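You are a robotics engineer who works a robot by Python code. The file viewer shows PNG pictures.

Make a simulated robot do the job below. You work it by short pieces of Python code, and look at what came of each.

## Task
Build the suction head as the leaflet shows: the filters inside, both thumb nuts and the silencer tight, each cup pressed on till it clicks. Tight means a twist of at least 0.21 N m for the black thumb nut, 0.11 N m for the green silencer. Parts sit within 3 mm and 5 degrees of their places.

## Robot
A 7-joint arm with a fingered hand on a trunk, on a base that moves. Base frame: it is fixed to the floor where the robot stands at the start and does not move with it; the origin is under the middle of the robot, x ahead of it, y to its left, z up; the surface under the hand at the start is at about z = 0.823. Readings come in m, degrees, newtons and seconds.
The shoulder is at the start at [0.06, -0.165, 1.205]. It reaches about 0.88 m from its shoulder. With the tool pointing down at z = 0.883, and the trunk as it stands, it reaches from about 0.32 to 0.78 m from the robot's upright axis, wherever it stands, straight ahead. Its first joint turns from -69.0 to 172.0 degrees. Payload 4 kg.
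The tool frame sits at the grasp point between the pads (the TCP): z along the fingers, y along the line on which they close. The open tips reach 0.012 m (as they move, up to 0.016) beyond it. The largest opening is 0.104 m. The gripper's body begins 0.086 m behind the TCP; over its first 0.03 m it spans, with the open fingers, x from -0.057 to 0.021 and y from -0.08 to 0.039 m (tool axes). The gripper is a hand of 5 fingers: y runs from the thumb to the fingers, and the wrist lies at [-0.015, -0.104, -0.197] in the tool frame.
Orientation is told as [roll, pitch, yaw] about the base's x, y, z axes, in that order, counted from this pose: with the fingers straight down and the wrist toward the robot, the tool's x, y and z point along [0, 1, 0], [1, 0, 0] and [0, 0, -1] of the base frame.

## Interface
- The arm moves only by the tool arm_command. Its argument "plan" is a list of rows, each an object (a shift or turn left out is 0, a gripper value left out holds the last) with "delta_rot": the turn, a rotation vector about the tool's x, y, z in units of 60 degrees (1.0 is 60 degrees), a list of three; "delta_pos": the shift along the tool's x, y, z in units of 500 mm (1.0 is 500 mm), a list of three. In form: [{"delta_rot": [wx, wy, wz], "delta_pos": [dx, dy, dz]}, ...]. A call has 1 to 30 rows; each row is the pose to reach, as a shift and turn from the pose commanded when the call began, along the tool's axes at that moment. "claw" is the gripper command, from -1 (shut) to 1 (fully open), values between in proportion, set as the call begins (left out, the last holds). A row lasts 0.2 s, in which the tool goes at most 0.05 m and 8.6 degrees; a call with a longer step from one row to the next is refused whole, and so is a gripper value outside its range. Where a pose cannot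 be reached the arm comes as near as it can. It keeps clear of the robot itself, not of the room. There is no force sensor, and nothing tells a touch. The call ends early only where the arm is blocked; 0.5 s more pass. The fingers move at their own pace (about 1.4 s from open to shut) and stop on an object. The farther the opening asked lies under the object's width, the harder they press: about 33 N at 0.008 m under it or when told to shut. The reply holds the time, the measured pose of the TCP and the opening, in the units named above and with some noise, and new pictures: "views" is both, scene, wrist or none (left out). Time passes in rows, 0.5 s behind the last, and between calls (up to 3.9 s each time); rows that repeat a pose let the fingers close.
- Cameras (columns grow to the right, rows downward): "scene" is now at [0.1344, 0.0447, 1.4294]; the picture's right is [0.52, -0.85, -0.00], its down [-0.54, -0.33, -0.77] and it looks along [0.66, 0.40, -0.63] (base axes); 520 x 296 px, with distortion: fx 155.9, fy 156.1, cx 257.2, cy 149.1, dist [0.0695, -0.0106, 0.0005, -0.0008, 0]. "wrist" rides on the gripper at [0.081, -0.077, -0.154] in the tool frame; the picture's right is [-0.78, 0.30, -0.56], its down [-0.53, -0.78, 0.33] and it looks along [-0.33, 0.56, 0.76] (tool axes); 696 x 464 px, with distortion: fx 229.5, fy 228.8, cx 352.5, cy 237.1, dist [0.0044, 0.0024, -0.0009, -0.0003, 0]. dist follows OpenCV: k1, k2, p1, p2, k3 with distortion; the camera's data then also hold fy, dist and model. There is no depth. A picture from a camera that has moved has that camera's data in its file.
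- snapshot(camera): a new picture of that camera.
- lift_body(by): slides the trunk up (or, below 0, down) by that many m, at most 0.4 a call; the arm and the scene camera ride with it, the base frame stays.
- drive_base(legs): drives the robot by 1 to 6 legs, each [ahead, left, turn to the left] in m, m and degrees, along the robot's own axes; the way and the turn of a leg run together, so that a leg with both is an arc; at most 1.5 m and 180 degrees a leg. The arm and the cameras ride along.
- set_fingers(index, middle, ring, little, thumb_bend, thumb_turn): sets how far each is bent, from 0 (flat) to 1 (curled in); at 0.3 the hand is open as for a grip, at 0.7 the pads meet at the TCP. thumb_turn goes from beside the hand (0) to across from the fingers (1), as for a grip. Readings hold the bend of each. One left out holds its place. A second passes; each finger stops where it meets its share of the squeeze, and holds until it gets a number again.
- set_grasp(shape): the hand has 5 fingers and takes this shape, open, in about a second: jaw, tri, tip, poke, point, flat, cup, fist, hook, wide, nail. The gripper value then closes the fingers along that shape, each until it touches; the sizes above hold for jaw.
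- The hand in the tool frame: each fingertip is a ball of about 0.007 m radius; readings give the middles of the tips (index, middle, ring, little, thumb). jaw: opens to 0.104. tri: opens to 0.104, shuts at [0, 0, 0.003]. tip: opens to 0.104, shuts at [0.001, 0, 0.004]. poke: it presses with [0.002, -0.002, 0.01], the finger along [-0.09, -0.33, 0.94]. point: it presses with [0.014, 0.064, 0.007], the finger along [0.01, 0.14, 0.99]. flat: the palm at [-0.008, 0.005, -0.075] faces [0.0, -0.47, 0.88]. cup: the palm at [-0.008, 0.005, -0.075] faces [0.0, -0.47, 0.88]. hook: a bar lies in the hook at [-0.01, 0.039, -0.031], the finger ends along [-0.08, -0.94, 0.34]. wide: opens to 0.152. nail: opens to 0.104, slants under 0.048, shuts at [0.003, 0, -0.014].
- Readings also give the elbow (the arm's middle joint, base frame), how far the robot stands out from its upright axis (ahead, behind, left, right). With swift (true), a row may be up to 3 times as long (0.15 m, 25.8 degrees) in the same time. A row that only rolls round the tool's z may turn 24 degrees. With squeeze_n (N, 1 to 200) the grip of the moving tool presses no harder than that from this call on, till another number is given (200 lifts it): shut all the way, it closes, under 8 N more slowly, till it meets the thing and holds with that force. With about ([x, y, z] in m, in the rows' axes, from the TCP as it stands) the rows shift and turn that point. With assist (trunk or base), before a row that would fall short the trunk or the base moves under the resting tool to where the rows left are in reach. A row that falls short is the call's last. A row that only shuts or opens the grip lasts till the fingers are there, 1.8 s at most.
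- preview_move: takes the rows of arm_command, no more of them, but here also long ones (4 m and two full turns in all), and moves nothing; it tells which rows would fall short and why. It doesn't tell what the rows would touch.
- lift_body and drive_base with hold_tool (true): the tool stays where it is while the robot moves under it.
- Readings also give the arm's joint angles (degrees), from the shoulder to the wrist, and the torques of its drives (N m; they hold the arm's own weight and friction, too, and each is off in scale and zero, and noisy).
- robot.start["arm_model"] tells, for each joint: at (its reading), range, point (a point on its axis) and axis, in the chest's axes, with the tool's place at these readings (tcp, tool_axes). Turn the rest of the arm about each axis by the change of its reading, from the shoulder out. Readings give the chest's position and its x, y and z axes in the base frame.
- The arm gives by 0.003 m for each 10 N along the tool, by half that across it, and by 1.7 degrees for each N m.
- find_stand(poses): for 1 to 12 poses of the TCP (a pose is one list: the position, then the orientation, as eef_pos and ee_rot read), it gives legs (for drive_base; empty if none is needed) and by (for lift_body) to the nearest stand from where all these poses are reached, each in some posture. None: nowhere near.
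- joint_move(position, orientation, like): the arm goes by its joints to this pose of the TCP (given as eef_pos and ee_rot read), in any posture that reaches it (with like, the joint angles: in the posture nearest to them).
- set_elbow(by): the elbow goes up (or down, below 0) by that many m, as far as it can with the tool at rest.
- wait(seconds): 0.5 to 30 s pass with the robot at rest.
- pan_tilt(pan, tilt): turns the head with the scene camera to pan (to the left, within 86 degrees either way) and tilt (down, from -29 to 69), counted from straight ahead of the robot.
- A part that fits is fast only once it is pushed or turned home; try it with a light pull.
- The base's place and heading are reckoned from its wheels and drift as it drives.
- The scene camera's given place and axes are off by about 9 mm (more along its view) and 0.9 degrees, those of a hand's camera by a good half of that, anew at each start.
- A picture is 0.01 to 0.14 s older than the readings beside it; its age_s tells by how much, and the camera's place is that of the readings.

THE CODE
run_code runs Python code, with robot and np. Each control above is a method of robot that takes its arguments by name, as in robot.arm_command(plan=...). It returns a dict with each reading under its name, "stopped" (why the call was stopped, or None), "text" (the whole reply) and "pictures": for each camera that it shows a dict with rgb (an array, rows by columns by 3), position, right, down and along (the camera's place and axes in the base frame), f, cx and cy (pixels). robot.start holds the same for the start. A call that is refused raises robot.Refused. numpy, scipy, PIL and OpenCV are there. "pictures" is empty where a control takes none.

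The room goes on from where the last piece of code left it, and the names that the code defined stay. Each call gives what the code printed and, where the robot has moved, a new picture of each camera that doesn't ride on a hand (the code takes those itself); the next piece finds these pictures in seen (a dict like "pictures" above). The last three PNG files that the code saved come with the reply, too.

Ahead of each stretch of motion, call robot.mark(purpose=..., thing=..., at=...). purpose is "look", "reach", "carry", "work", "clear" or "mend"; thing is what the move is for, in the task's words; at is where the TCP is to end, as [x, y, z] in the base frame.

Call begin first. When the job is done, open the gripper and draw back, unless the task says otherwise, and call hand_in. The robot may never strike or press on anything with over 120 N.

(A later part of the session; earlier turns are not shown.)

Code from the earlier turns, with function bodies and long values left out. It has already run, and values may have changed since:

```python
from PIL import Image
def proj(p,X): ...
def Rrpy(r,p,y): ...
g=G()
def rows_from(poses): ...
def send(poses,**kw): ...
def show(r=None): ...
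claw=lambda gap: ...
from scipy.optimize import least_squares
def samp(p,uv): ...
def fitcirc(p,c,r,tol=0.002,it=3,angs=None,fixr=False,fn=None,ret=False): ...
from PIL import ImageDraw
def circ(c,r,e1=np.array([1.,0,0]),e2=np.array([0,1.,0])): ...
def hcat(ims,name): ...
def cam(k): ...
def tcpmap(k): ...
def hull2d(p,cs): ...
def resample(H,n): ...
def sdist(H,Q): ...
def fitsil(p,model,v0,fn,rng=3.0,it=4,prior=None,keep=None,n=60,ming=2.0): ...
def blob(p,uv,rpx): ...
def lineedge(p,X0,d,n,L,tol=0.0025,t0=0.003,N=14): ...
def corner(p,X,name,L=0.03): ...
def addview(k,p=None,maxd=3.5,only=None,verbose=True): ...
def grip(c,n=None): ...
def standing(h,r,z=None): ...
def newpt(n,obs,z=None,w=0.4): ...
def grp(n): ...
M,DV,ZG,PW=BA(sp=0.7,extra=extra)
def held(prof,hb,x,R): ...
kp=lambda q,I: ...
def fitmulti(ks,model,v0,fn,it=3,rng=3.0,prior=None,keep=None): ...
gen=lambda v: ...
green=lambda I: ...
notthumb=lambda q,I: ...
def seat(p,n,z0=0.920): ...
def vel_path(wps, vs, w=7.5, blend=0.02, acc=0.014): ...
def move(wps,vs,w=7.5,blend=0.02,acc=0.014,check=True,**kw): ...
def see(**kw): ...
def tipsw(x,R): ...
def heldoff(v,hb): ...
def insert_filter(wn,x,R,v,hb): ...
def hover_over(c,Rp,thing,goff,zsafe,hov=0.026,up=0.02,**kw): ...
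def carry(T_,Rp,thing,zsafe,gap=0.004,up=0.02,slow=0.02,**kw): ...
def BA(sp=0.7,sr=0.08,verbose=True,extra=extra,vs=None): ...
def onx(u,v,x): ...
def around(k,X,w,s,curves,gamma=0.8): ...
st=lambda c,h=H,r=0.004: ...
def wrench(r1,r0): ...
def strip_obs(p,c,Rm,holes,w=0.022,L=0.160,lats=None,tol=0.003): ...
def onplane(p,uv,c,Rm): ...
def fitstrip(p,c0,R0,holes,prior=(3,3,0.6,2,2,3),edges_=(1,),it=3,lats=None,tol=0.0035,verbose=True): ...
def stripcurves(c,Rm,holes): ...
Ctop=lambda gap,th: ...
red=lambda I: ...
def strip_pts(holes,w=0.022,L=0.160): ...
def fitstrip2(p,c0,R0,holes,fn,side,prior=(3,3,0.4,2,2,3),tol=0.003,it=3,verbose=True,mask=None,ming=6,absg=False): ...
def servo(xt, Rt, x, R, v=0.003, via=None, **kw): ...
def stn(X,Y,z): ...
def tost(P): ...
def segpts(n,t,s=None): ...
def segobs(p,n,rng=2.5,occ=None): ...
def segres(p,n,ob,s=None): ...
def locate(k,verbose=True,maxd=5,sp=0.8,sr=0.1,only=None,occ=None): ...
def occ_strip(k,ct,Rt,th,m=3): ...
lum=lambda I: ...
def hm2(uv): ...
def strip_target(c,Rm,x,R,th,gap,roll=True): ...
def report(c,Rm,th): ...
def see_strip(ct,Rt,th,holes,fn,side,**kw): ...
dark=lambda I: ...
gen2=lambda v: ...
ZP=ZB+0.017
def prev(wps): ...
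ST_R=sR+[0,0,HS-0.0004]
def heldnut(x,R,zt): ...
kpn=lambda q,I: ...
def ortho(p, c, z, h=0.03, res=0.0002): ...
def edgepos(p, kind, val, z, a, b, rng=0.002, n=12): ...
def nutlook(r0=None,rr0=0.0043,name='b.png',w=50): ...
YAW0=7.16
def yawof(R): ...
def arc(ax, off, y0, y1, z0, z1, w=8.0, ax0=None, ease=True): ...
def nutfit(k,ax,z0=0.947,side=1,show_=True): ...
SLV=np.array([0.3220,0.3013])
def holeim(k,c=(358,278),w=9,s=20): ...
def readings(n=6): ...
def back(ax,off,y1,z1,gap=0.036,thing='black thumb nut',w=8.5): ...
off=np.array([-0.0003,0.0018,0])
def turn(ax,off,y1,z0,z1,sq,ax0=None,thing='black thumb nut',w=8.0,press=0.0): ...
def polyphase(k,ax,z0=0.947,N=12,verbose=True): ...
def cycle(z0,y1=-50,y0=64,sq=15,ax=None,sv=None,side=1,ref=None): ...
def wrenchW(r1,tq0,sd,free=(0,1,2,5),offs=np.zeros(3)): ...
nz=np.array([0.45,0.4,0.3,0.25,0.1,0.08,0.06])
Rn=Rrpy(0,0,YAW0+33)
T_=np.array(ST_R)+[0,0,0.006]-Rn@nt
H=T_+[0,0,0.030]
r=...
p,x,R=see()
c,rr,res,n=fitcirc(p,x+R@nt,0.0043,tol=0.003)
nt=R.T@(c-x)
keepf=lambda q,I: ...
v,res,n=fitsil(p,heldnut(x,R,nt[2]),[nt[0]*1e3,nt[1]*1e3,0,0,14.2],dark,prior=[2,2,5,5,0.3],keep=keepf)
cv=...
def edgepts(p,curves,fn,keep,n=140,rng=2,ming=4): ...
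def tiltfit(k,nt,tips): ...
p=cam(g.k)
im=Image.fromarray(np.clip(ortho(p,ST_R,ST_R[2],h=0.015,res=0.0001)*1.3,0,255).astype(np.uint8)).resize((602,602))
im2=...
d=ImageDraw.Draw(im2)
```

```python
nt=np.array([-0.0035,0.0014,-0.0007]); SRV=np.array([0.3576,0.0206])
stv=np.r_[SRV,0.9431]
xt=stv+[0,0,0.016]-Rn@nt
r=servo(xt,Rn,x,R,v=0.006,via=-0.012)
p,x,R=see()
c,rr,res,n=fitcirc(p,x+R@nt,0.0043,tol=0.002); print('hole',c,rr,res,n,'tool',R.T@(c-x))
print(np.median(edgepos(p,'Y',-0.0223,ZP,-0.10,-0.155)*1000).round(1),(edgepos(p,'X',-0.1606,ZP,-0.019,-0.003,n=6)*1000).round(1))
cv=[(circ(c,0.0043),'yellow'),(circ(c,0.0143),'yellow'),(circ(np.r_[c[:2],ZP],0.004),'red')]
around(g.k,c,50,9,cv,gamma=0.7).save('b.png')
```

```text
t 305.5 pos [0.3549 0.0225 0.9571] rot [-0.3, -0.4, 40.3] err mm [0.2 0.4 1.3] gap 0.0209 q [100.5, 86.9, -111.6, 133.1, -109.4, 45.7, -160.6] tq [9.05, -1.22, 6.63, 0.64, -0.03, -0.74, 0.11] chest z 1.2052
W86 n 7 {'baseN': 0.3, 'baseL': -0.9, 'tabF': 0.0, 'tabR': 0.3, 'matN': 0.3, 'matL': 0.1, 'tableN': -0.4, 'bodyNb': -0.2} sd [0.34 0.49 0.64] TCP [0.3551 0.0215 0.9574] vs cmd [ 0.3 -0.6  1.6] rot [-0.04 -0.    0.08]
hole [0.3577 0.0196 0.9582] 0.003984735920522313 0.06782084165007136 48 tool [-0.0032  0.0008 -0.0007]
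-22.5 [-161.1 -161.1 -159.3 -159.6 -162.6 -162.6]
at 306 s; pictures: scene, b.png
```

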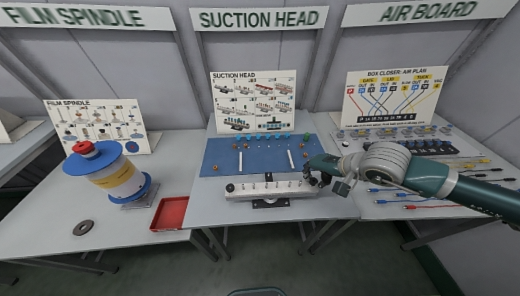

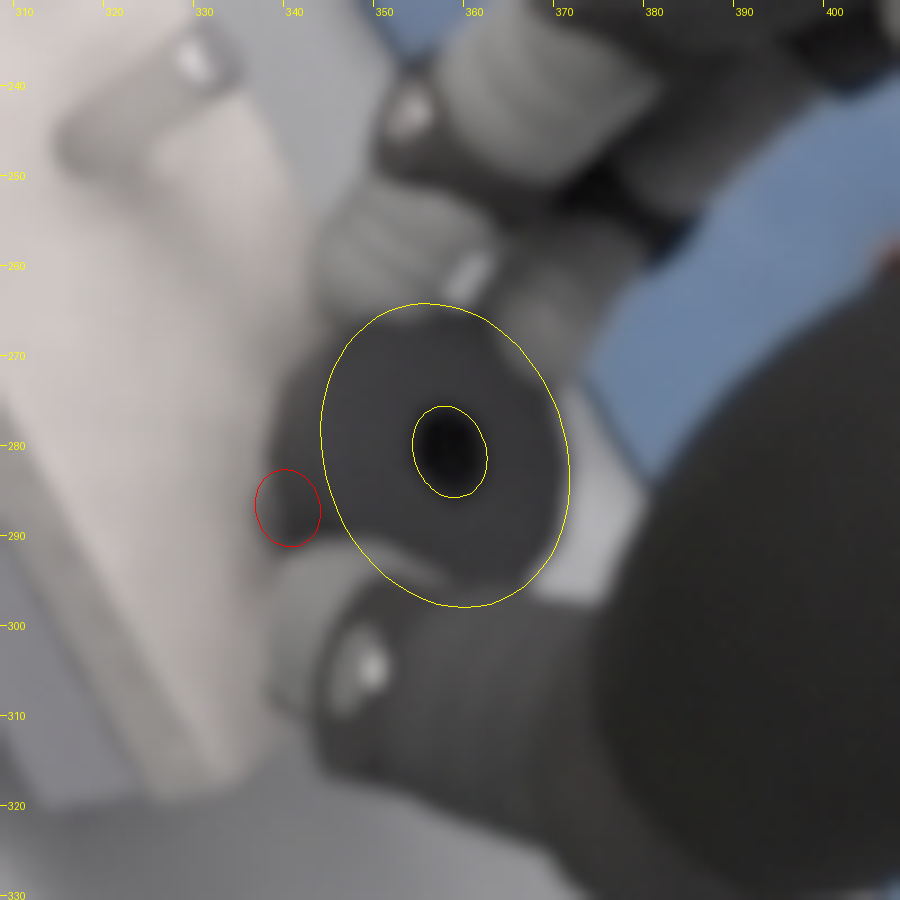

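```python
nt=np.array([-0.0032,0.0008,-0.0007]); r0=g.r; z_a=x[2]-g.x[2]
r=move([(g.x+[0,0,-0.0045],g.R)],[0.0015],acc=0.0015)
p,x,R,c=nutlook(r0); print('dz vs cmd',(x[2]-g.x[2]-z_a)*1e3)
if abs(x[2]-g.x[2]-z_a)<0.001 and wrench(r,r0)[2]<4.5:
    r1=g.r; r=move([(g.x+[0,0,-(c[2]-0.9480)],g.R)],[0.0015],acc=0.0015)
    p,x,R,c=nutlook(r1); print('dz vs cmd',(x[2]-g.x[2]-z_a)*1e3)
```

```text
t 306.6 pos [0.3552 0.0215 0.954 ] rot [-0.2, -0.4, 40.3] err mm [ 0.5 -0.6  2.7] gap 0.0209 q [99.9, 86.8, -111.9, 132.8, -110.1, 45.0, -160.5] tq [7.63, -1.19, 6.39, -0.15, -0.07, -0.9, 0.07] chest z 1.2052
W87 n 6 {'baseN': 0.3, 'baseL': -0.6, 'baseR': -1.5, 'tabF': 0.4, 'tabR': 0.9, 'matN': 0.3, 'matL': 0.1, 'matR': -0.2, 'tableN': -0.5, 'bodyNb': -0.4} sd [0.37 0.54 0.51] TCP [0.3554 0.0223 0.9534] vs cmd [0.7 0.2 2.1] rot [-0.03 -0.02  0.05]
hole [0.3581 0.0204 0.9542] 0.004 0.05 48 tool [-0.0032  0.0008 -0.0007]
wrench [-2.26  0.88  4.2  -0.57  0.05 -0.27]
[0.0094, 0.0148, 0.0039] [-0.0088, 0.0178, 0.0036] [-0.0016, -0.0178, 0.0031]
dz vs cmd 0.5028078043008977
t 308.0 pos [0.3551 0.0214 0.9474] rot [-0.3, -0.5, 40.3] err mm [ 0.4 -0.7  2.2] gap 0.021 q [99.1, 86.6, -112.2, 132.8, -111.4, 44.2, -159.8] tq [5.39, -0.48, 4.14, 1.01, 0.27, -0.15, 0.02] chest z 1.2053
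W88 n 7 {'baseN': 0.3, 'baseL': -1.0, 'tabF': 0.4, 'tabR': 0.4, 'matN': 0.3, 'matL': 0.1, 'matR': -0.4, 'tableN': -0.6, 'bodyNb': -0.2} sd [0.35 0.48 0.53] TCP [0.3554 0.0218 0.9485] vs cmd [ 0.7 -0.3  3.3] rot [-0.03 -0.02  0.12]
hole [0.3588 0.0197 0.9492] 0.0039 0.13 48 tool [-0.0038  0.0012 -0.0007]
wrench [ 6.22  0.48  3.86 -0.01  0.7   0.2 ]
[0.0094, 0.0148, 0.0039] [-0.0098, 0.0187, 0.0023] [-0.0016, -0.0178, 0.0031]
dz vs cmd 1.6828660010022034
at 308 s; pictures: scene, b.png
```

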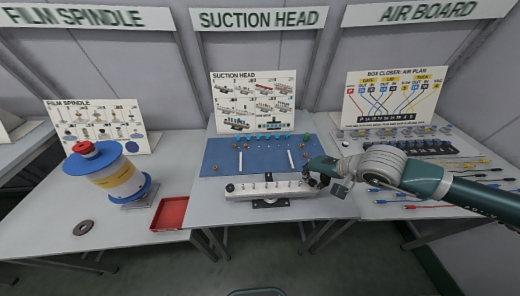

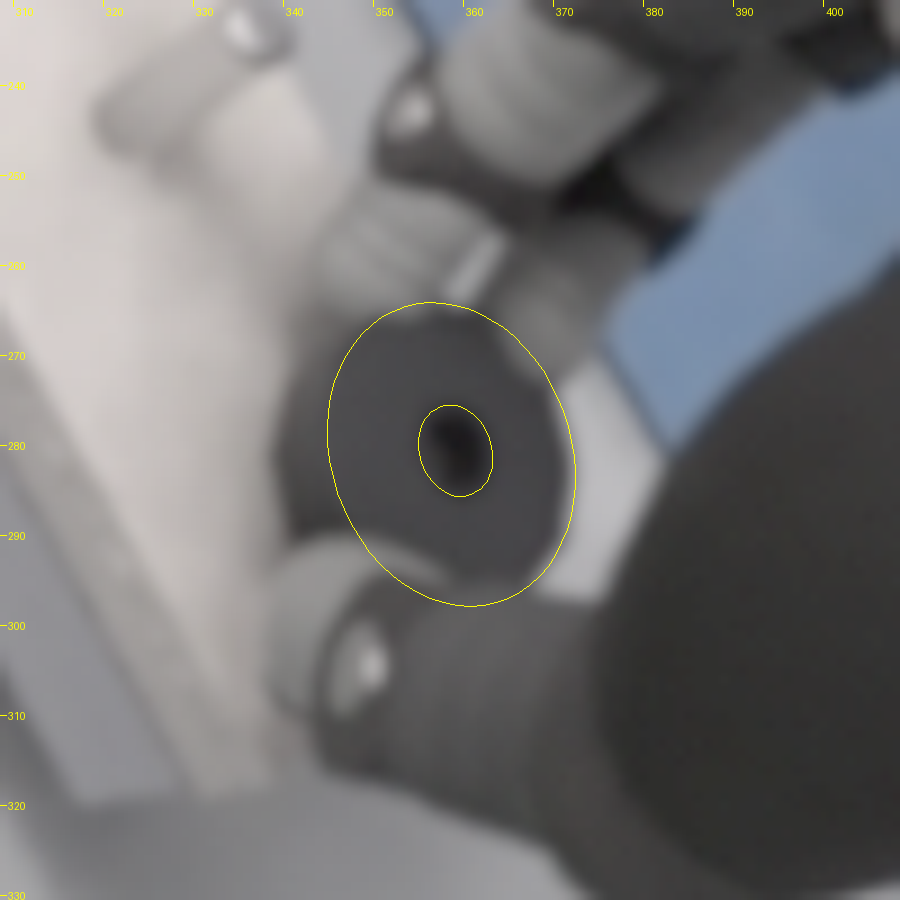

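```python
AXR=np.array([0.3578,0.0203]); off1=np.array([-0.0034,0.001,0])
P=arc(AXR,off1,yawof(g.R),-60,g.x[2]+0.0003,0.9462,ax0=g.x+g.R@off1)
print(robot.preview_move(plan=rows_from(P))['text'][:30])
robot.mark(purpose='work',thing='black thumb nut',at=P[-1][0].round(4).tolist())
r=send(P); show(r); print(r['fingertips'][0],r['fingertips'][1],r['fingertips'][4])
p,x,R=see()
around(g.k,x,70,7,[],gamma=0.7).save('a.png')
st=[stn(0,y_,ZP+0.026) for y_ in (-0.098,)]
print('stem in tool',R.T@(st[0]-x))
```

```text
every row is in reach
fingerti
t 311.4 pos [0.3608 0.0228 0.9473] rot [-0.1, 0.0, -52.6] err mm [ 0.9 -0.4  1.1] gap 0.0216 q [88.5, 56.9, -101.2, 133.5, -124.8, 109.0, -45.1] tq [12.99, 1.29, 5.44, 0.54, 0.01, -0.03, 0.01] chest z 1.2048
[0.0094, 0.0148, 0.0039] [-0.0098, 0.0187, 0.0023] [0.0007, -0.0184, 0.0019]
W89 n 7 {'tabF': -0.0, 'tabR': -0.2, 'matN': 0.1, 'matR': -0.0, 'tableN': 0.3} sd [0.29 0.36 0.35] TCP [0.36   0.0235 0.9483] vs cmd [0.1 0.4 2.1] rot [-0.05  0.1   0.17]
stem in tool [ 0.0182 -0.0366 -0.0069]
at 311 s; pictures: scene, a.png
```

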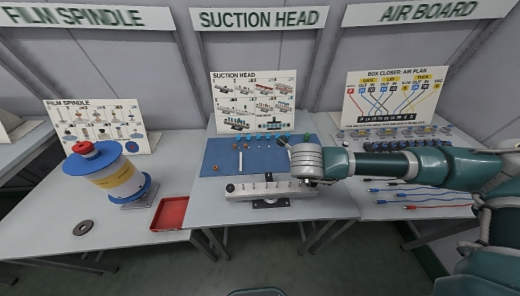

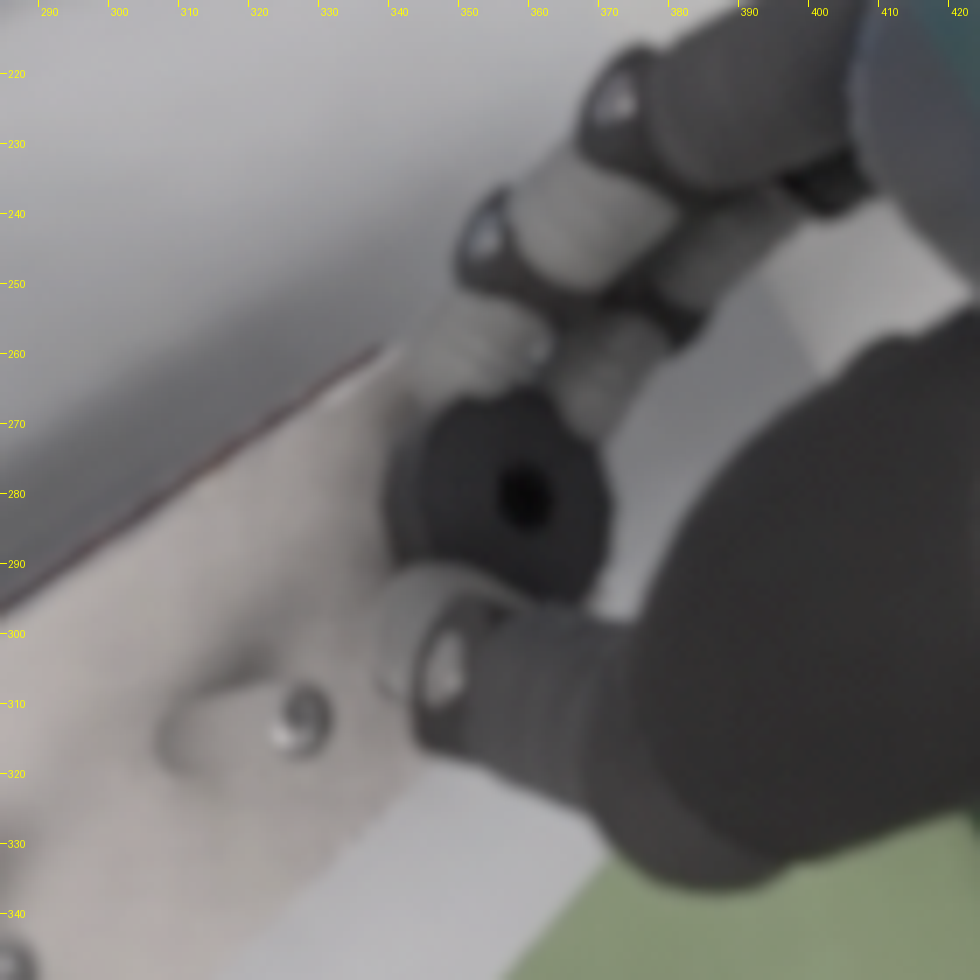

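```python
y0=yawof(g.R)
P=[(g.x,g.R)]+arc(AXR,off,y0,35,g.x[2],0.9472,w=8.5,ax0=g.x+g.R@off)
print(robot.preview_move(plan=rows_from(P))['text'][:30])
robot.mark(purpose='work',thing='black thumb nut',at=P[-1][0].round(4).tolist())
r=send(P,claw=claw(0.037)); show(r)
p,x,R=see(); z,cc=nutfit(g.k,SRV,z0=0.949,side=-1); PH=[polyphase(g.k,SRV,z0=0.949)]; HK=[g.k]
```

```text
every row is in reach
fingerti
t 315.7 pos [0.3561 0.0202 0.949 ] rot [0.1, 0.0, 42.4] err mm [-0.2  0.9  1.8] gap 0.0388 q [90.8, 86.7, -103.2, 131.4, -107.4, 44.6, -165.2] tq [8.35, 1.79, 6.86, -0.26, 0.0, -0.88, 0.14] chest z 1.2048
W90 n 6 {'baseN': 0.3, 'baseL': -0.8, 'tabF': 0.3, 'tabR': 0.3, 'matN': 0.3, 'matL': 0.1, 'matR': -0.5, 'tableN': -0.5, 'bodyNb': -0.3} sd [0.36 0.51 0.44] TCP [0.3579 0.0191 0.9485] vs cmd [ 1.6 -0.2  1.3] rot [-0.02  0.01 -0.04]
nut [358.8   19.55  14.28] 0.13 48 edges -22.2 -160.6 top z 0.9500 lateral 1.1 raw z 0.9507
 in tool [ 0.0002  0.0005 -0.0015]
W90 phase 28.0 cost min/max 2.48 3.52
at 316 s; pictures: scene, b.png
```

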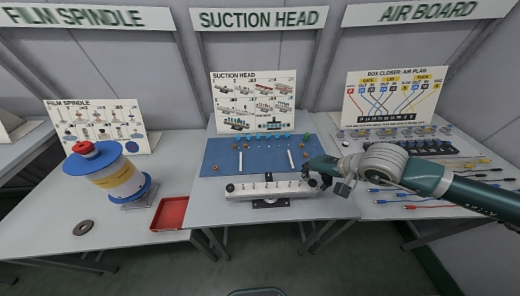

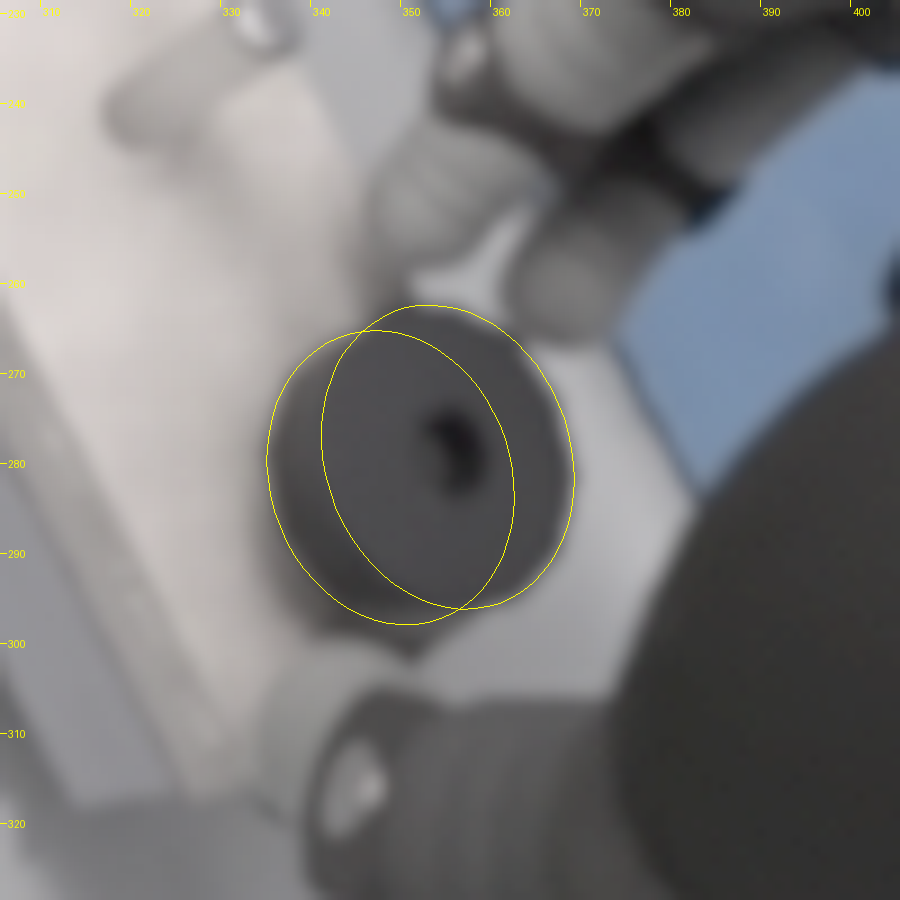

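```python
RE=[]; NS=[1]
def cycleR(z0,y1=-69,y0=35,sq=15):
    ya=yawof(g.R)
    r=turn(AXR,off,y1,z0,z0-0.0003,sq,press=0.0005)
    w_=None
    if len(RE)>=2: w_=wrenchW(r,np.mean([q['joint torques'] for q in RE],0),nz)[0]; print('  wrench',w_)
    RE.append(r); NS[0]+=1
    if r['stopped'] or (w_ is not None and w_[3]>0.2) or r['ee_rot'][2]-YAW0-y1>0.6: print('LOAD'); return None
    r=back(AXR,off,y0,z0-0.0004)
    p,x,R=see(verbose=False); z,cc=nutfit(g.k,SRV,z0=round(z0+0.002,3),side=-1); HK.append(g.k)
    ph=polyphase(g.k,SRV,z0=round(z0+0.002,3),verbose=False); lag=(ph-PH[-1]+(ya-y1)+15)%30-15; PH.append(ph); print('  stroke',NS[0],'phase %.1f lag %.1f'%(ph,lag))
    return z,lag
zc=lambda: max(0.9422,0.9468-0.00036*(NS[0]-1))
for i in range(4):
    if cycleR(zc()) is None: break
hcat([holeim(k,s=14) for k in HK[-6:]],'a.png')
```

```text
t 320.3 pos [0.3575 0.0221 0.9471] rot [-0.1, -0.2, -62.0] err mm [0.3 0.1 1.1] gap 0.0209 q [91.3, 54.1, -104.6, 131.2, -119.1, 110.9, -34.6] tq [11.61, 0.8, 4.16, 1.72, 1.06, 0.54, -0.1] chest z 1.2073
  tips [0.0094, 0.0157, 0.0036] [-0.0086, 0.0178, 0.0047] [0.001, -0.018, 0.0017]
t 324.6 pos [0.3566 0.0187 0.9474] rot [0.0, 0.2, 42.0] err mm [ 0.3 -0.6  1. ] gap 0.037 q [101.2, 86.3, -114.5, 131.4, -108.3, 43.7, -164.0] tq [8.8, -1.44, 6.74, 0.48, 0.1, -0.84, 0.06] chest z 1.2075
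nut [358.07  19.72  14.13] 0.13 43 edges -22.5 -159.9 top z 0.9496 lateral 1.5 raw z 0.9497
 in tool [-0.0003  0.0014 -0.0023]
  stroke 2 phase 21.0 lag 6.9
t 329.5 pos [0.3578 0.0222 0.9471] rot [-0.3, -0.3, -62.2] err mm [0.6 0.2 1.5] gap 0.0211 q [97.4, 52.6, -111.6, 131.0, -116.6, 107.3, -32.5] tq [13.17, -1.21, 6.4, 0.3, -0.1, 0.02, 0.14] chest z 1.208
  tips [0.0088, 0.0176, 0.0032] [-0.0083, 0.0183, 0.0033] [0.0, -0.0181, 0.0035]
t 333.9 pos [0.356  0.0201 0.9475] rot [0.0, 0.2, 42.2] err mm [-0.3  0.8  1.5] gap 0.0363 q [103.4, 86.2, -116.9, 131.3, -108.1, 43.5, -164.1] tq [9.31, -1.76, 6.5, -0.1, 0.13, -0.7, 0.02] chest z 1.2084
nut [358.49  19.95  14.31] 0.13 41 edges -22.5 -159.3 top z 0.9493 lateral 1.9 raw z 0.9492
 in tool [-0.0005  0.001  -0.0019]
  stroke 3 phase 2.8 lag -4.2
t 338.7 pos [0.3577 0.0222 0.9472] rot [0.0, -0.6, -61.8] err mm [0.5 0.2 1.9] gap 0.0218 q [98.3, 52.6, -112.0, 131.4, -116.4, 107.4, -32.5] tq [12.03, -0.9, 5.19, 0.75, 0.71, 0.01, -0.06] chest z 1.2041
  tips [0.0102, 0.018, 0.0036] [-0.0107, 0.0183, 0.0035] [0.0003, -0.0175, 0.0021]
  wrench [ 0.1  -0.72  1.44 -0.04]
t 343.0 pos [0.3572 0.0182 0.9454] rot [-0.2, 0.4, 42.1] err mm [ 0.9 -1.1 -0.3] gap 0.0345 q [105.7, 86.1, -118.8, 131.5, -108.1, 43.9, -163.9] tq [8.37, -2.02, 6.5, 0.37, 0.12, -0.94, 0.04] chest z 1.2047
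nut [357.96  20.98  14.24] 0.15 43 edges -22.7 -158.7 top z 0.9490 lateral 1.4 raw z 0.9484
 in tool [-0.0004  0.0014 -0.0024]
  stroke 4 phase 21.9 lag 3.1
t 347.4 pos [0.3573 0.0222 0.9448] rot [0.1, -0.3, -62.1] err mm [ 0.1  0.2 -0.1] gap 0.0206 q [98.2, 52.5, -112.8, 131.2, -116.8, 106.5, -31.9] tq [12.12, 0.2, 4.63, 0.07, 0.7, 0.66, -0.07] chest z 1.2077
  tips [0.0091, 0.0171, 0.0033] [-0.0091, 0.0188, 0.0042] [0.001, -0.0164, 0.0028]
  wrench [ 0.17  2.74  0.97 -0.01]
t 351.9 pos [0.3574 0.0202 0.9462] rot [-0.2, -0.1, 42.3] err mm [1.1 0.9 0.9] gap 0.0352 q [104.6, 86.2, -118.4, 131.3, -108.4, 43.0, -164.3] tq [8.81, -1.73, 6.72, -0.29, 0.05, -0.71, 0.06] chest z 1.2082
nut [358.45  19.68  14.23] 0.18 42 edges -22.2 -159.3 top z 0.9489 lateral 2.2 raw z 0.9492
 in tool [-0.      0.0013 -0.0029]
  stroke 5 phase 5.7 lag -2.3
at 352 s; pictures: scene, b.png, a.png
```

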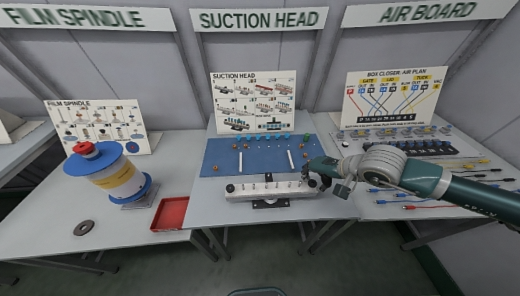

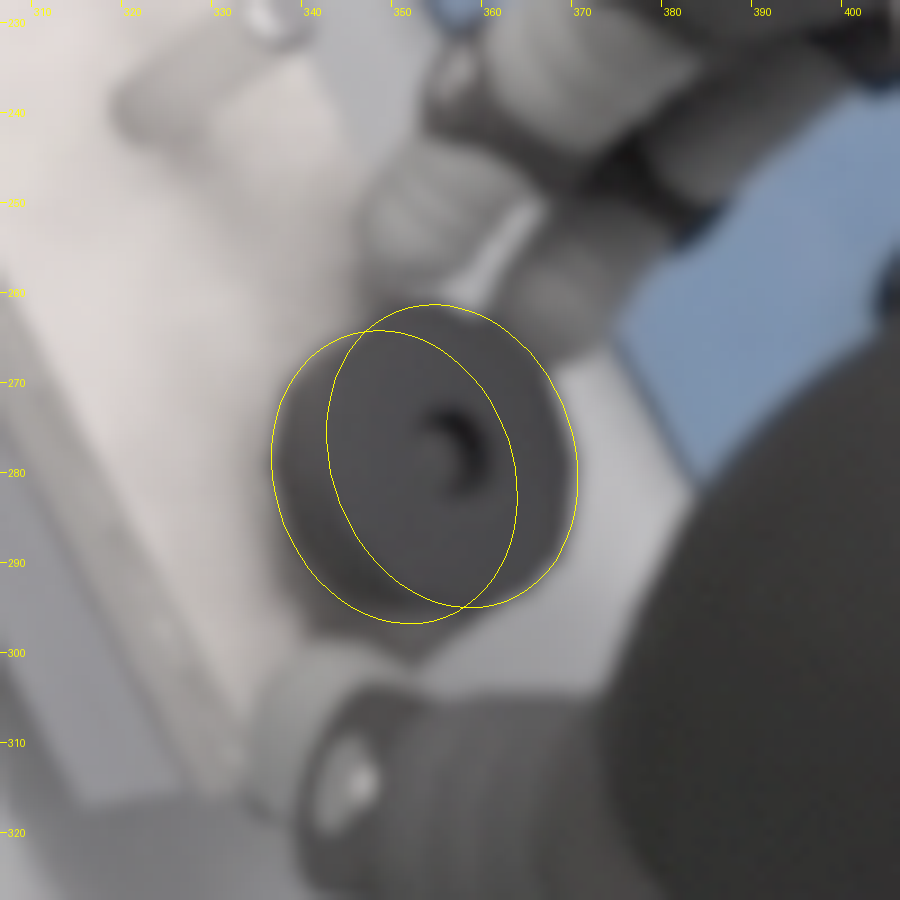

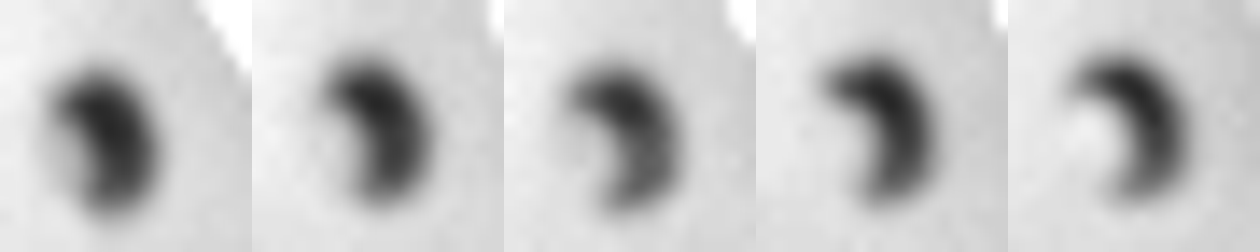

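```python
for i in range(6):
    if cycleR(zc()) is None: break
hcat([holeim(k,s=14) for k in HK[-6:]],'a.png')
```

```text
t 356.6 pos [0.3566 0.0198 0.9462] rot [0.1, -0.4, -61.5] err mm [-0.6 -2.2  1.6] gap 0.0205 q [97.9, 52.7, -112.5, 131.4, -117.3, 106.7, -32.5] tq [14.17, -0.56, 6.74, 0.08, -0.33, 0.06, 0.06] chest z 1.2069
  tips [0.008, 0.0191, 0.0038] [-0.0087, 0.0169, 0.0042] [0.0006, -0.0188, 0.0019]
  wrench [-3.61 -1.14 -2.51 -0.09]
t 361.0 pos [0.3568 0.0199 0.9464] rot [-0.2, -0.2, 42.2] err mm [0.5 0.6 1.4] gap 0.0352 q [106.8, 86.3, -120.1, 131.6, -108.3, 43.2, -164.0] tq [9.09, -1.98, 6.52, 0.28, 0.1, -0.74, 0.05] chest z 1.2051
nut [358.46  19.8   14.32] 0.17 41 edges -22.5 -158.8 top z 0.9484 lateral 2.6 raw z 0.9482
 in tool [-0.0003  0.0003 -0.0028]
  stroke 6 phase 21.4 lag -0.2
t 365.8 pos [0.3569 0.0212 0.9457] rot [0.1, -0.6, -62.0] err mm [-0.3 -0.8  1.5] gap 0.0222 q [96.8, 52.7, -111.5, 131.3, -117.5, 107.5, -32.2] tq [12.92, -0.83, 5.72, 1.6, 0.71, 0.51, -0.09] chest z 1.2082
  tips [0.0087, 0.0166, 0.0039] [-0.0101, 0.0182, 0.0035] [-0.0006, -0.0186, 0.002]
  wrench [ 2.66 -0.84 -3.31 -0.04]
t 370.3 pos [0.3578 0.0204 0.9464] rot [-0.1, 0.3, 42.1] err mm [1.5 1.1 1.8] gap 0.0362 q [103.1, 86.0, -116.8, 131.2, -108.6, 43.4, -163.8] tq [8.15, -2.2, 6.93, -0.08, -0.02, -0.8, 0.07] chest z 1.2081
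nut [358.07  19.92  14.3 ] 0.14 44 edges -22.5 -159.4 top z 0.9478 lateral 1.8 raw z 0.9477
 in tool [ 0.0002  0.0005 -0.0019]
  stroke 7 phase 7.8 lag 0.4
t 374.8 pos [0.3583 0.0223 0.9458] rot [-0.2, -0.4, -61.5] err mm [1.1 0.3 2. ] gap 0.0215 q [96.5, 52.7, -111.4, 131.0, -117.7, 107.2, -32.9] tq [12.75, -0.34, 4.87, 0.09, 0.25, 0.1, -0.01] chest z 1.2095
  tips [0.0089, 0.0174, 0.0042] [-0.0094, 0.0183, 0.0045] [0.0, -0.0172, 0.0032]
  wrench [-1.86  0.73  2.7  -0.04]
t 379.1 pos [0.3561 0.0197 0.9445] rot [-0.2, 0.3, 42.1] err mm [-0.2  0.4  0.3] gap 0.0366 q [102.9, 85.9, -117.0, 131.3, -109.1, 43.2, -163.5] tq [8.04, -0.81, 6.5, 0.34, 0.09, -0.92, 0.01] chest z 1.2095
nut [357.96  19.61  14.18] 0.12 39 edges -22.5 -158.6 top z 0.9478 lateral 3.0 raw z 0.9476
 in tool [-0.0003  0.0005 -0.0028]
  stroke 8 phase 23.2 lag -0.6
t 383.6 pos [0.3586 0.0223 0.9444] rot [0.3, -0.2, -61.9] err mm [1.4 0.3 0.9] gap 0.0211 q [99.1, 52.5, -113.7, 131.3, -116.7, 105.9, -31.9] tq [11.9, 0.0, 4.46, 0.18, 0.77, 0.63, -0.12] chest z 1.2071
  tips [0.0088, 0.017, 0.0042] [-0.0084, 0.0179, 0.0042] [0.0006, -0.0181, 0.003]
  wrench [ 0.94  2.3   1.77 -0.03]
t 388.0 pos [0.3562 0.0198 0.9444] rot [-0.2, 0.0, 42.2] err mm [-0.1  0.5  0.5] gap 0.0363 q [107.0, 86.0, -121.5, 131.3, -109.1, 42.4, -163.6] tq [7.88, -2.51, 6.7, 0.27, 0.06, -0.84, 0.08] chest z 1.2089
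nut [358.51  19.91  14.28] 0.2 42 edges -22.5 -159.0 top z 0.9474 lateral 2.3 raw z 0.9473
 in tool [-0.0002  0.0011 -0.0023]
  stroke 9 phase 20.9 lag 11.7
t 392.5 pos [0.3582 0.0207 0.9444] rot [-0.1, -0.4, -61.9] err mm [ 1.  -1.3  1.3] gap 0.0218 q [97.0, 52.6, -112.4, 131.0, -117.7, 106.7, -32.2] tq [13.48, -0.33, 5.54, 0.21, 0.42, 0.0, 0.0] chest z 1.2092
  tips [0.0105, 0.0184, 0.0036] [-0.0087, 0.0185, 0.0032] [-0.0006, -0.0176, 0.0018]
  wrench [-0.99 -1.    0.43  0.04]
t 397.0 pos [0.3579 0.0215 0.9454] rot [0.0, 0.1, 42.0] err mm [1.6 2.2 1.9] gap 0.0373 q [103.9, 85.8, -118.4, 131.2, -109.4, 42.7, -163.1] tq [8.28, -0.77, 6.47, 0.66, 0.02, -0.78, 0.15] chest z 1.2104
nut [358.01  20.12  14.3 ] 0.15 42 edges -22.6 -158.6 top z 0.9470 lateral 2.5 raw z 0.9466
 in tool [-0.0007  0.     -0.0016]
  stroke 10 phase 1.3 lag -5.5
t 401.8 pos [0.3573 0.021  0.9444] rot [0.0, -0.4, -62.2] err mm [ 0.1 -1.   1.6] gap 0.0226 q [98.2, 52.4, -112.8, 131.1, -116.7, 106.7, -31.9] tq [11.03, 0.23, 4.09, 1.04, 1.14, 0.56, -0.12] chest z 1.2061
  tips [0.0104, 0.0156, 0.0038] [-0.0091, 0.0194, 0.0037] [0.0001, -0.0168, 0.002]
  wrench [2.79 1.36 1.84 0.03]
t 406.4 pos [0.3558 0.0194 0.9439] rot [-0.1, 0.1, 42.2] err mm [-0.5  0.1  0.7] gap 0.0373 q [106.1, 86.0, -120.4, 131.3, -108.9, 42.6, -163.8] tq [8.13, -2.28, 6.3, 0.82, -0.01, -0.81, 0.12] chest z 1.2085
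nut [357.44  21.    14.15] 0.18 41 edges -22.7 -158.8 top z 0.9462 lateral 1.4 raw z 0.9458
 in tool [-0.0003  0.0011 -0.0021]
  stroke 11 phase 22.5 lag 5.2
at 406 s; pictures: scene, b.png, a.png
```

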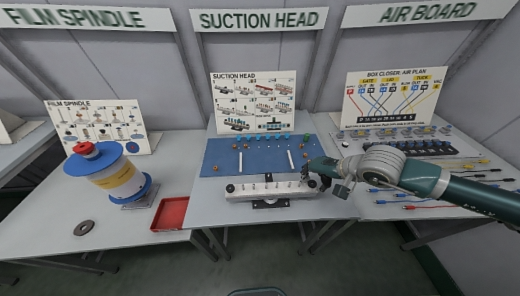

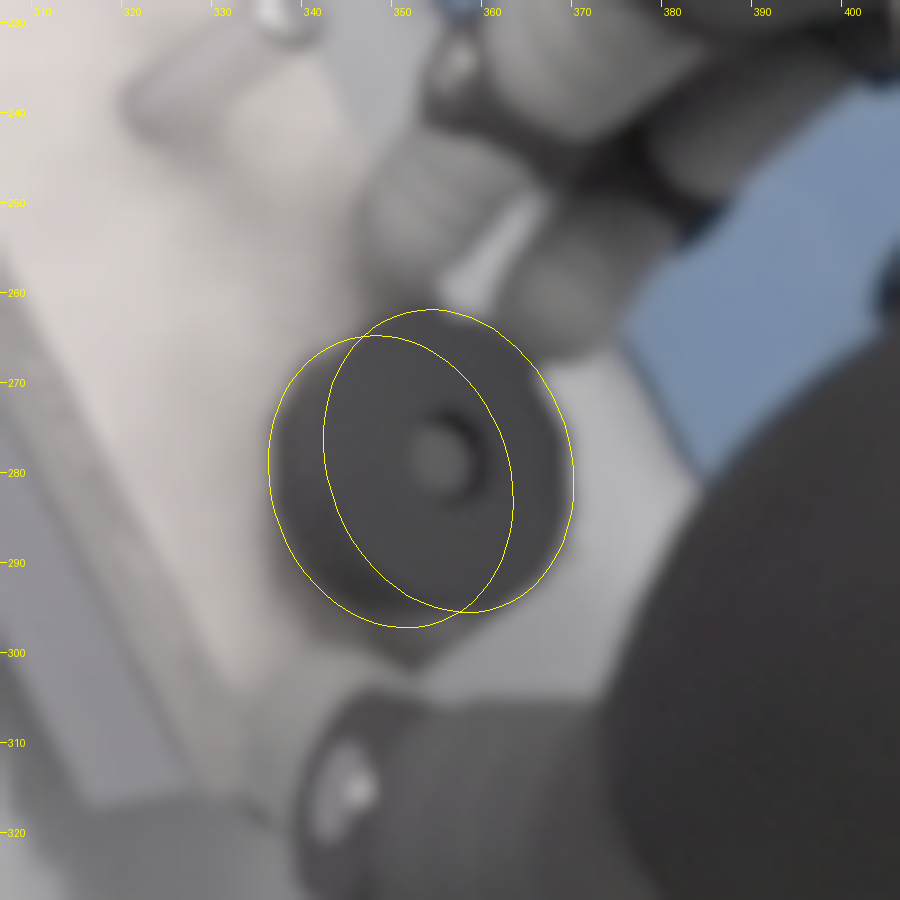

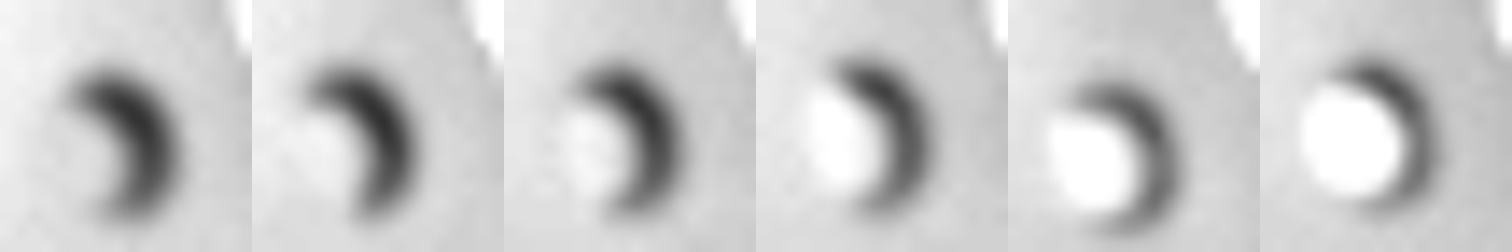

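```python
for i in range(5):
    if cycleR(zc()) is None: break
p,x,R=see(); z,cc=nutfit(g.k,SRV,z0=0.944,side=-1)
hcat([holeim(k,s=14) for k in HK[-5:]+[g.k]],'a.png')
```

```text
t 411.3 pos [0.3573 0.0223 0.9439] rot [0.2, -0.3, -62.1] err mm [0.1 0.3 1.5] gap 0.0216 q [97.6, 52.5, -112.2, 131.2, -116.9, 106.9, -31.9] tq [13.14, -1.11, 5.21, 0.89, 0.73, 0.12, -0.1] chest z 1.2064
  tips [0.0098, 0.0166, 0.0041] [-0.0087, 0.0193, 0.0046] [0.001, -0.0163, 0.0017]
  wrench [ 0.8  -1.33 -0.67 -0.04]
t 415.7 pos [0.3564 0.0202 0.9438] rot [0.1, 0.2, 42.3] err mm [0.1 0.9 1. ] gap 0.0364 q [105.6, 86.1, -119.9, 131.3, -108.8, 42.8, -163.8] tq [8.93, -1.63, 6.65, -0.22, 0.09, -0.82, 0.1] chest z 1.2085
nut [358.67  19.61  14.27] 0.16 43 edges -22.3 -159.2 top z 0.9464 lateral 2.4 raw z 0.9465
 in tool [-0.0005  0.0009 -0.0025]
  stroke 12 phase 2.6 lag -6.0
t 420.5 pos [0.3575 0.0212 0.9435] rot [0.0, -0.6, -61.9] err mm [ 0.3 -0.8  1.5] gap 0.0206 q [96.2, 52.5, -111.8, 131.1, -118.1, 107.2, -31.9] tq [13.48, -0.2, 6.11, 0.83, 0.4, 0.33, -0.01] chest z 1.2102
  tips [0.0093, 0.0181, 0.0044] [-0.0079, 0.0177, 0.0035] [-0.0007, -0.0181, 0.0029]
  wrench [ 0.01 -0.88 -2.66  0.02]
t 424.9 pos [0.3558 0.019  0.9439] rot [0.1, 0.0, 42.2] err mm [-0.5 -0.3  1.5] gap 0.0372 q [103.0, 86.1, -117.8, 131.2, -109.5, 42.3, -163.6] tq [9.24, -0.86, 6.95, 0.01, 0.06, -0.89, 0.04] chest z 1.2101
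nut [358.3   19.54  14.25] 0.13 43 edges -22.3 -158.6 top z 0.9460 lateral 3.0 raw z 0.9460
 in tool [-0.0005  0.0008 -0.0022]
  stroke 13 phase 23.0 lag 4.5
t 429.9 pos [0.3572 0.0223 0.9428] rot [0.0, -0.4, -62.0] err mm [-0.   0.3  1.1] gap 0.02 q [95.5, 52.7, -111.4, 130.8, -118.5, 107.0, -32.2] tq [11.53, -0.04, 4.52, 1.39, 0.74, 0.58, -0.05] chest z 1.2122
  tips [0.0093, 0.0159, 0.0041] [-0.0096, 0.0171, 0.0031] [0.0016, -0.0144, 0.0021]
  wrench [1.67 0.9  0.17 0.01]
t 434.5 pos [0.3561 0.0198 0.944 ] rot [-0.2, 0.1, 42.5] err mm [-0.2  0.5  1.9] gap 0.0353 q [102.4, 85.8, -117.8, 131.2, -110.1, 42.1, -163.3] tq [8.48, -0.91, 6.62, 0.36, 0.1, -0.91, 0.01] chest z 1.2131
nut [358.81  19.92  14.33] 0.18 49 edges -22.4 -158.6 top z 0.9458 lateral 2.6 raw z 0.9456
 in tool [-0.0008  0.0011 -0.0024]
  stroke 14 phase 5.8 lag -3.2
t 439.4 pos [0.3585 0.023  0.9427] rot [0.3, -0.4, -61.5] err mm [1.3 1.  1.3] gap 0.0206 q [88.2, 54.0, -103.2, 130.9, -121.7, 111.0, -34.9] tq [10.5, 2.08, 3.84, 1.14, 1.62, 0.95, -0.09] chest z 1.2138
  tips [0.0096, 0.0152, 0.0042] [-0.0084, 0.0212, 0.0038] [-0.0032, -0.0158, 0.0015]
  wrench [4.63 2.38 1.73 0.21]
LOAD
W104 n 6 {'tabF': -0.1, 'tabR': -0.1, 'matN': -0.0, 'matR': -0.1, 'tableN': 0.3} sd [0.3  0.37 0.38] TCP [0.3592 0.0241 0.9428] vs cmd [2.  2.1 1.4] rot [-0.1  -0.36  0.52]
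nut [357.65  20.21  14.2 ] 0.14 28 edges -21.8 -161.2 top z 0.9443 lateral 0.9 raw z 0.9445
 in tool [-0.0031  0.0026 -0.0015]
at 439 s; pictures: scene, b.png, a.png
```

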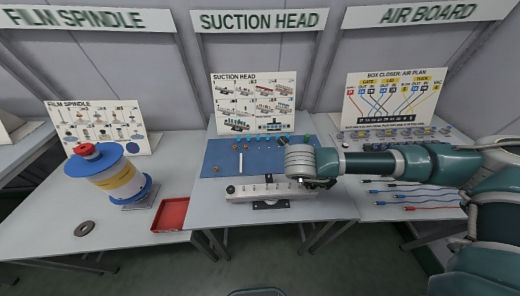

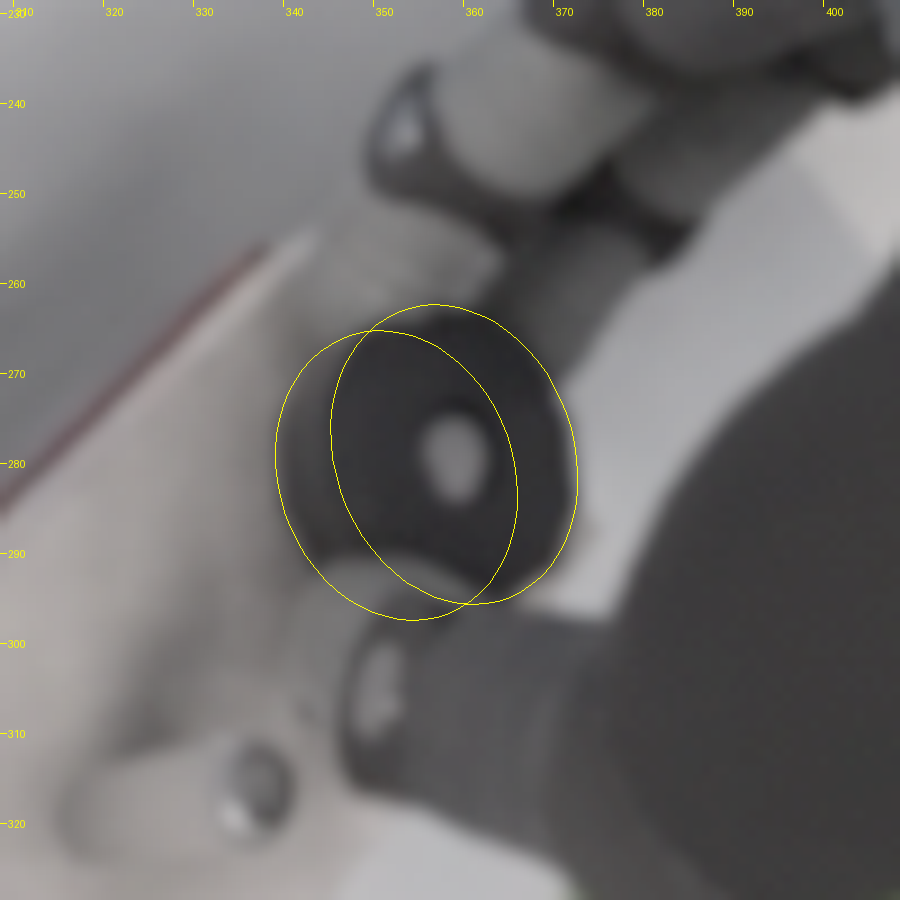

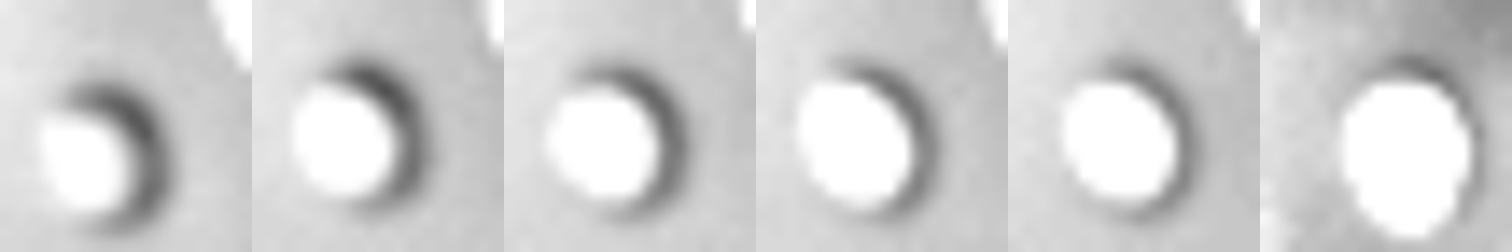

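```python
refR=np.mean([q['joint torques'] for q in RE[:-1]],0); print(refR.round(2),np.std([q['joint torques'] for q in RE[:-1]],0).round(2))
r=back(AXR,off,-24,0.9418)
p,x,R=see(); z,cc=nutfit(g.k,SRV,z0=0.944,side=-1,show_=False); ph0=polyphase(g.k,SRV,z0=0.944)
r=turn(AXR,off,-69,0.9418,0.9414,16,w=6)
print(wrenchW(r,refR,nz),wrenchW(r,refR,nz,free=(0,1,2,3,4,5)))
p,x,R=see(); z,cc=nutfit(g.k,SRV,z0=0.944,side=-1); ph1=polyphase(g.k,SRV,z0=0.944); polyphase('W104',SRV,z0=0.944)
```

```text
[12.56 -0.33  5.2   0.7   0.55  0.32 -0.04] [0.89 0.56 0.82 0.58 0.4  0.26 0.07]
t 442.4 pos [0.3546 0.0212 0.942 ] rot [0.1, -0.2, -16.7] err mm [-1.6  0.1  0.2] gap 0.0362 q [95.0, 70.1, -113.3, 140.6, -140.8, 83.3, -77.4] tq [10.62, -0.21, 5.6, 0.74, -0.57, -0.03, 0.12] chest z 1.2136
W105 n 10 {'baseN': -0.1, 'baseR': 0.1, 'tabF': 0.2, 'tabR': -1.1, 'matN': 0.2, 'matR': 0.0, 'tableN': 0.5} sd [0.3  0.37 0.34] TCP [0.3554 0.0222 0.943 ] vs cmd [-0.7  1.1  1.2] rot [-0.01 -0.09 -0.23]
nut [357.71  20.23  14.24] 0.11 46 edges -23.5 -160.4 top z 0.9451 lateral -0.6 raw z 0.9445
 in tool [-0.0006  0.0022 -0.0021]
W105 phase 7.3 cost min/max 1.05 2.64
t 446.8 pos [0.358  0.0244 0.9419] rot [0.2, -0.2, -61.1] err mm [0.8 2.4 0.5] gap 0.024 q [91.4, 53.6, -107.2, 131.0, -120.8, 108.7, -34.1] tq [13.27, 2.52, 5.01, 0.34, 0.5, 1.61, 0.14] chest z 1.2138
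  tips [0.0087, 0.0181, 0.0031] [-0.0091, 0.0208, 0.003] [0.003, -0.0147, 0.0028]
(array([ 1.41,  4.48, -3.28,  0.25]), array([0.46, 0.46, 0.79, 0.07])) (array([ 3.34,  8.01, -3.95, -0.78,  0.39, -0.15]), array([0.94, 1.41, 0.97, 0.32, 0.21, 0.16]))
W106 n 6 {'tabF': 0.0, 'tabR': -0.1, 'matN': -0.0, 'matR': -0.1, 'tableN': 0.1} sd [0.29 0.45 0.41] TCP [0.3583 0.0249 0.9422] vs cmd [1.1 2.8 0.8] rot [-0.09 -0.27  0.72]
nut [357.46  20.58  14.33] 0.19 22 edges -21.7 -162.2 top z 0.9428 lateral 1.7 raw z 0.9441
 in tool [-0.0035  0.004  -0.0006]
W106 phase 21.8 cost min/max 3.1 3.69
W104 phase 8.1 cost min/max 2.66 3.66
at 447 s; pictures: scene, b.png
```

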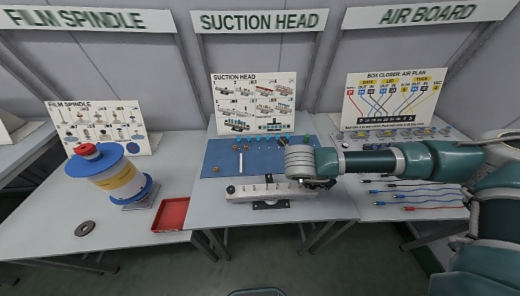

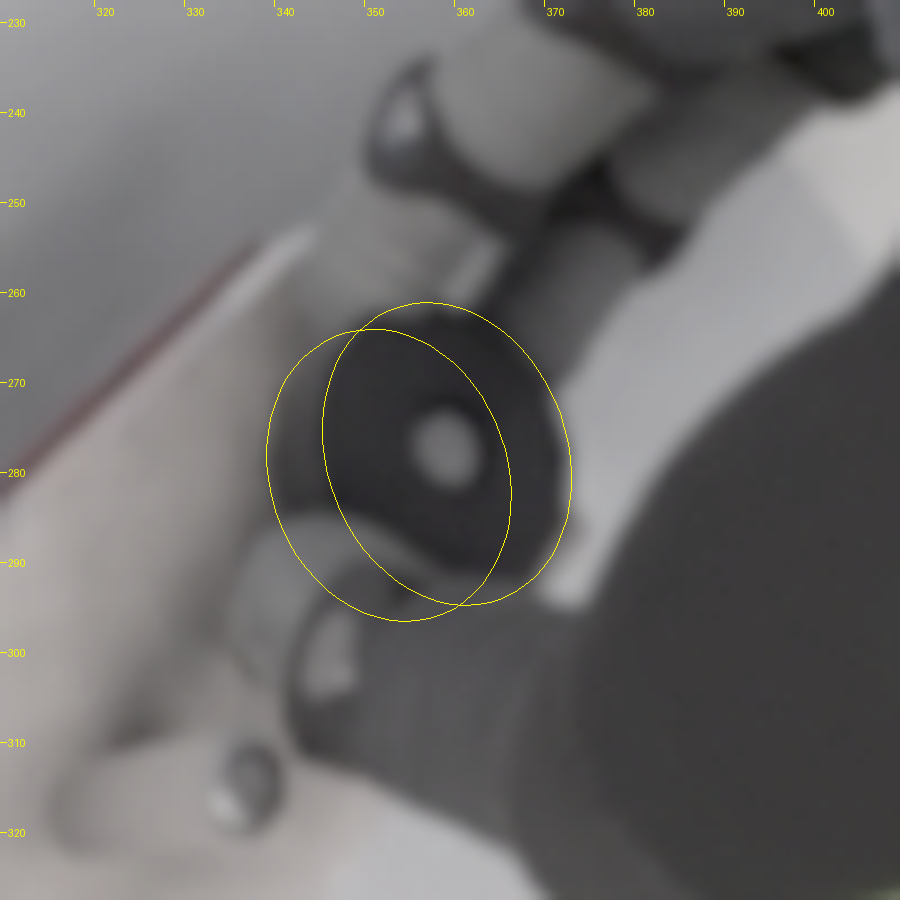

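```python
robot.mark(purpose='clear',thing='black thumb nut',at=g.x.round(4).tolist())
rr_=r
r=grip(claw(0.037)); show(r); print(wrenchW(rr_,r['joint torques'],nz),wrenchW(r,refR,nz))
p,x,R=see(); z,cc=nutfit(g.k,SRV,z0=0.944,side=-1); ph1=polyphase(g.k,SRV,z0=0.944); print(PH[-1],ph0)
hcat([around(k,np.r_[SRV,0.944],26,9,[],gamma=0.6) for k in ('W104','W106',g.k)],'a.png')
```

```text
grip t 448.3 gap 0.0388 tips [0.0097, 0.0257, 0.0038] [-0.0092, 0.0244, 0.0033] [0.0005, -0.0258, 0.0032] tq [12.99, 0.73, 5.55, 0.03, -0.19, 0.52, 0.07]
t 448.3 pos [0.3559 0.0214 0.9432] rot [-0.3, 0.1, -61.6] err mm [-1.3 -0.6  1.8] gap 0.0388 q [94.8, 52.9, -110.6, 130.7, -118.6, 107.0, -32.9] tq [12.99, 0.73, 5.55, 0.03, -0.19, 0.52, 0.07] chest z 1.2128
(array([ 4.29,  2.64, -3.2 ,  0.27]), array([0.46, 0.46, 0.79, 0.07])) (array([-2.86,  1.8 , -0.07, -0.02]), array([0.45, 0.46, 0.8 , 0.07]))
W107 n 6 {'tabF': 0.0, 'tabR': -0.1, 'matN': -0.0, 'matR': -0.0, 'tableN': 0.2} sd [0.27 0.4  0.37] TCP [0.3561 0.0233 0.9428] vs cmd [-1.1  1.3  1.4] rot [0.01 0.26 0.16]
nut [357.41  20.11  14.25] 0.24 40 edges -21.8 -161.1 top z 0.9446 lateral 1.1 raw z 0.9447
 in tool [-0.      0.003  -0.0019]
W107 phase 26.6 cost min/max 3.9 4.75
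5.800417225360197 7.274794632080071
at 448 s; pictures: scene, b.png, a.png
```

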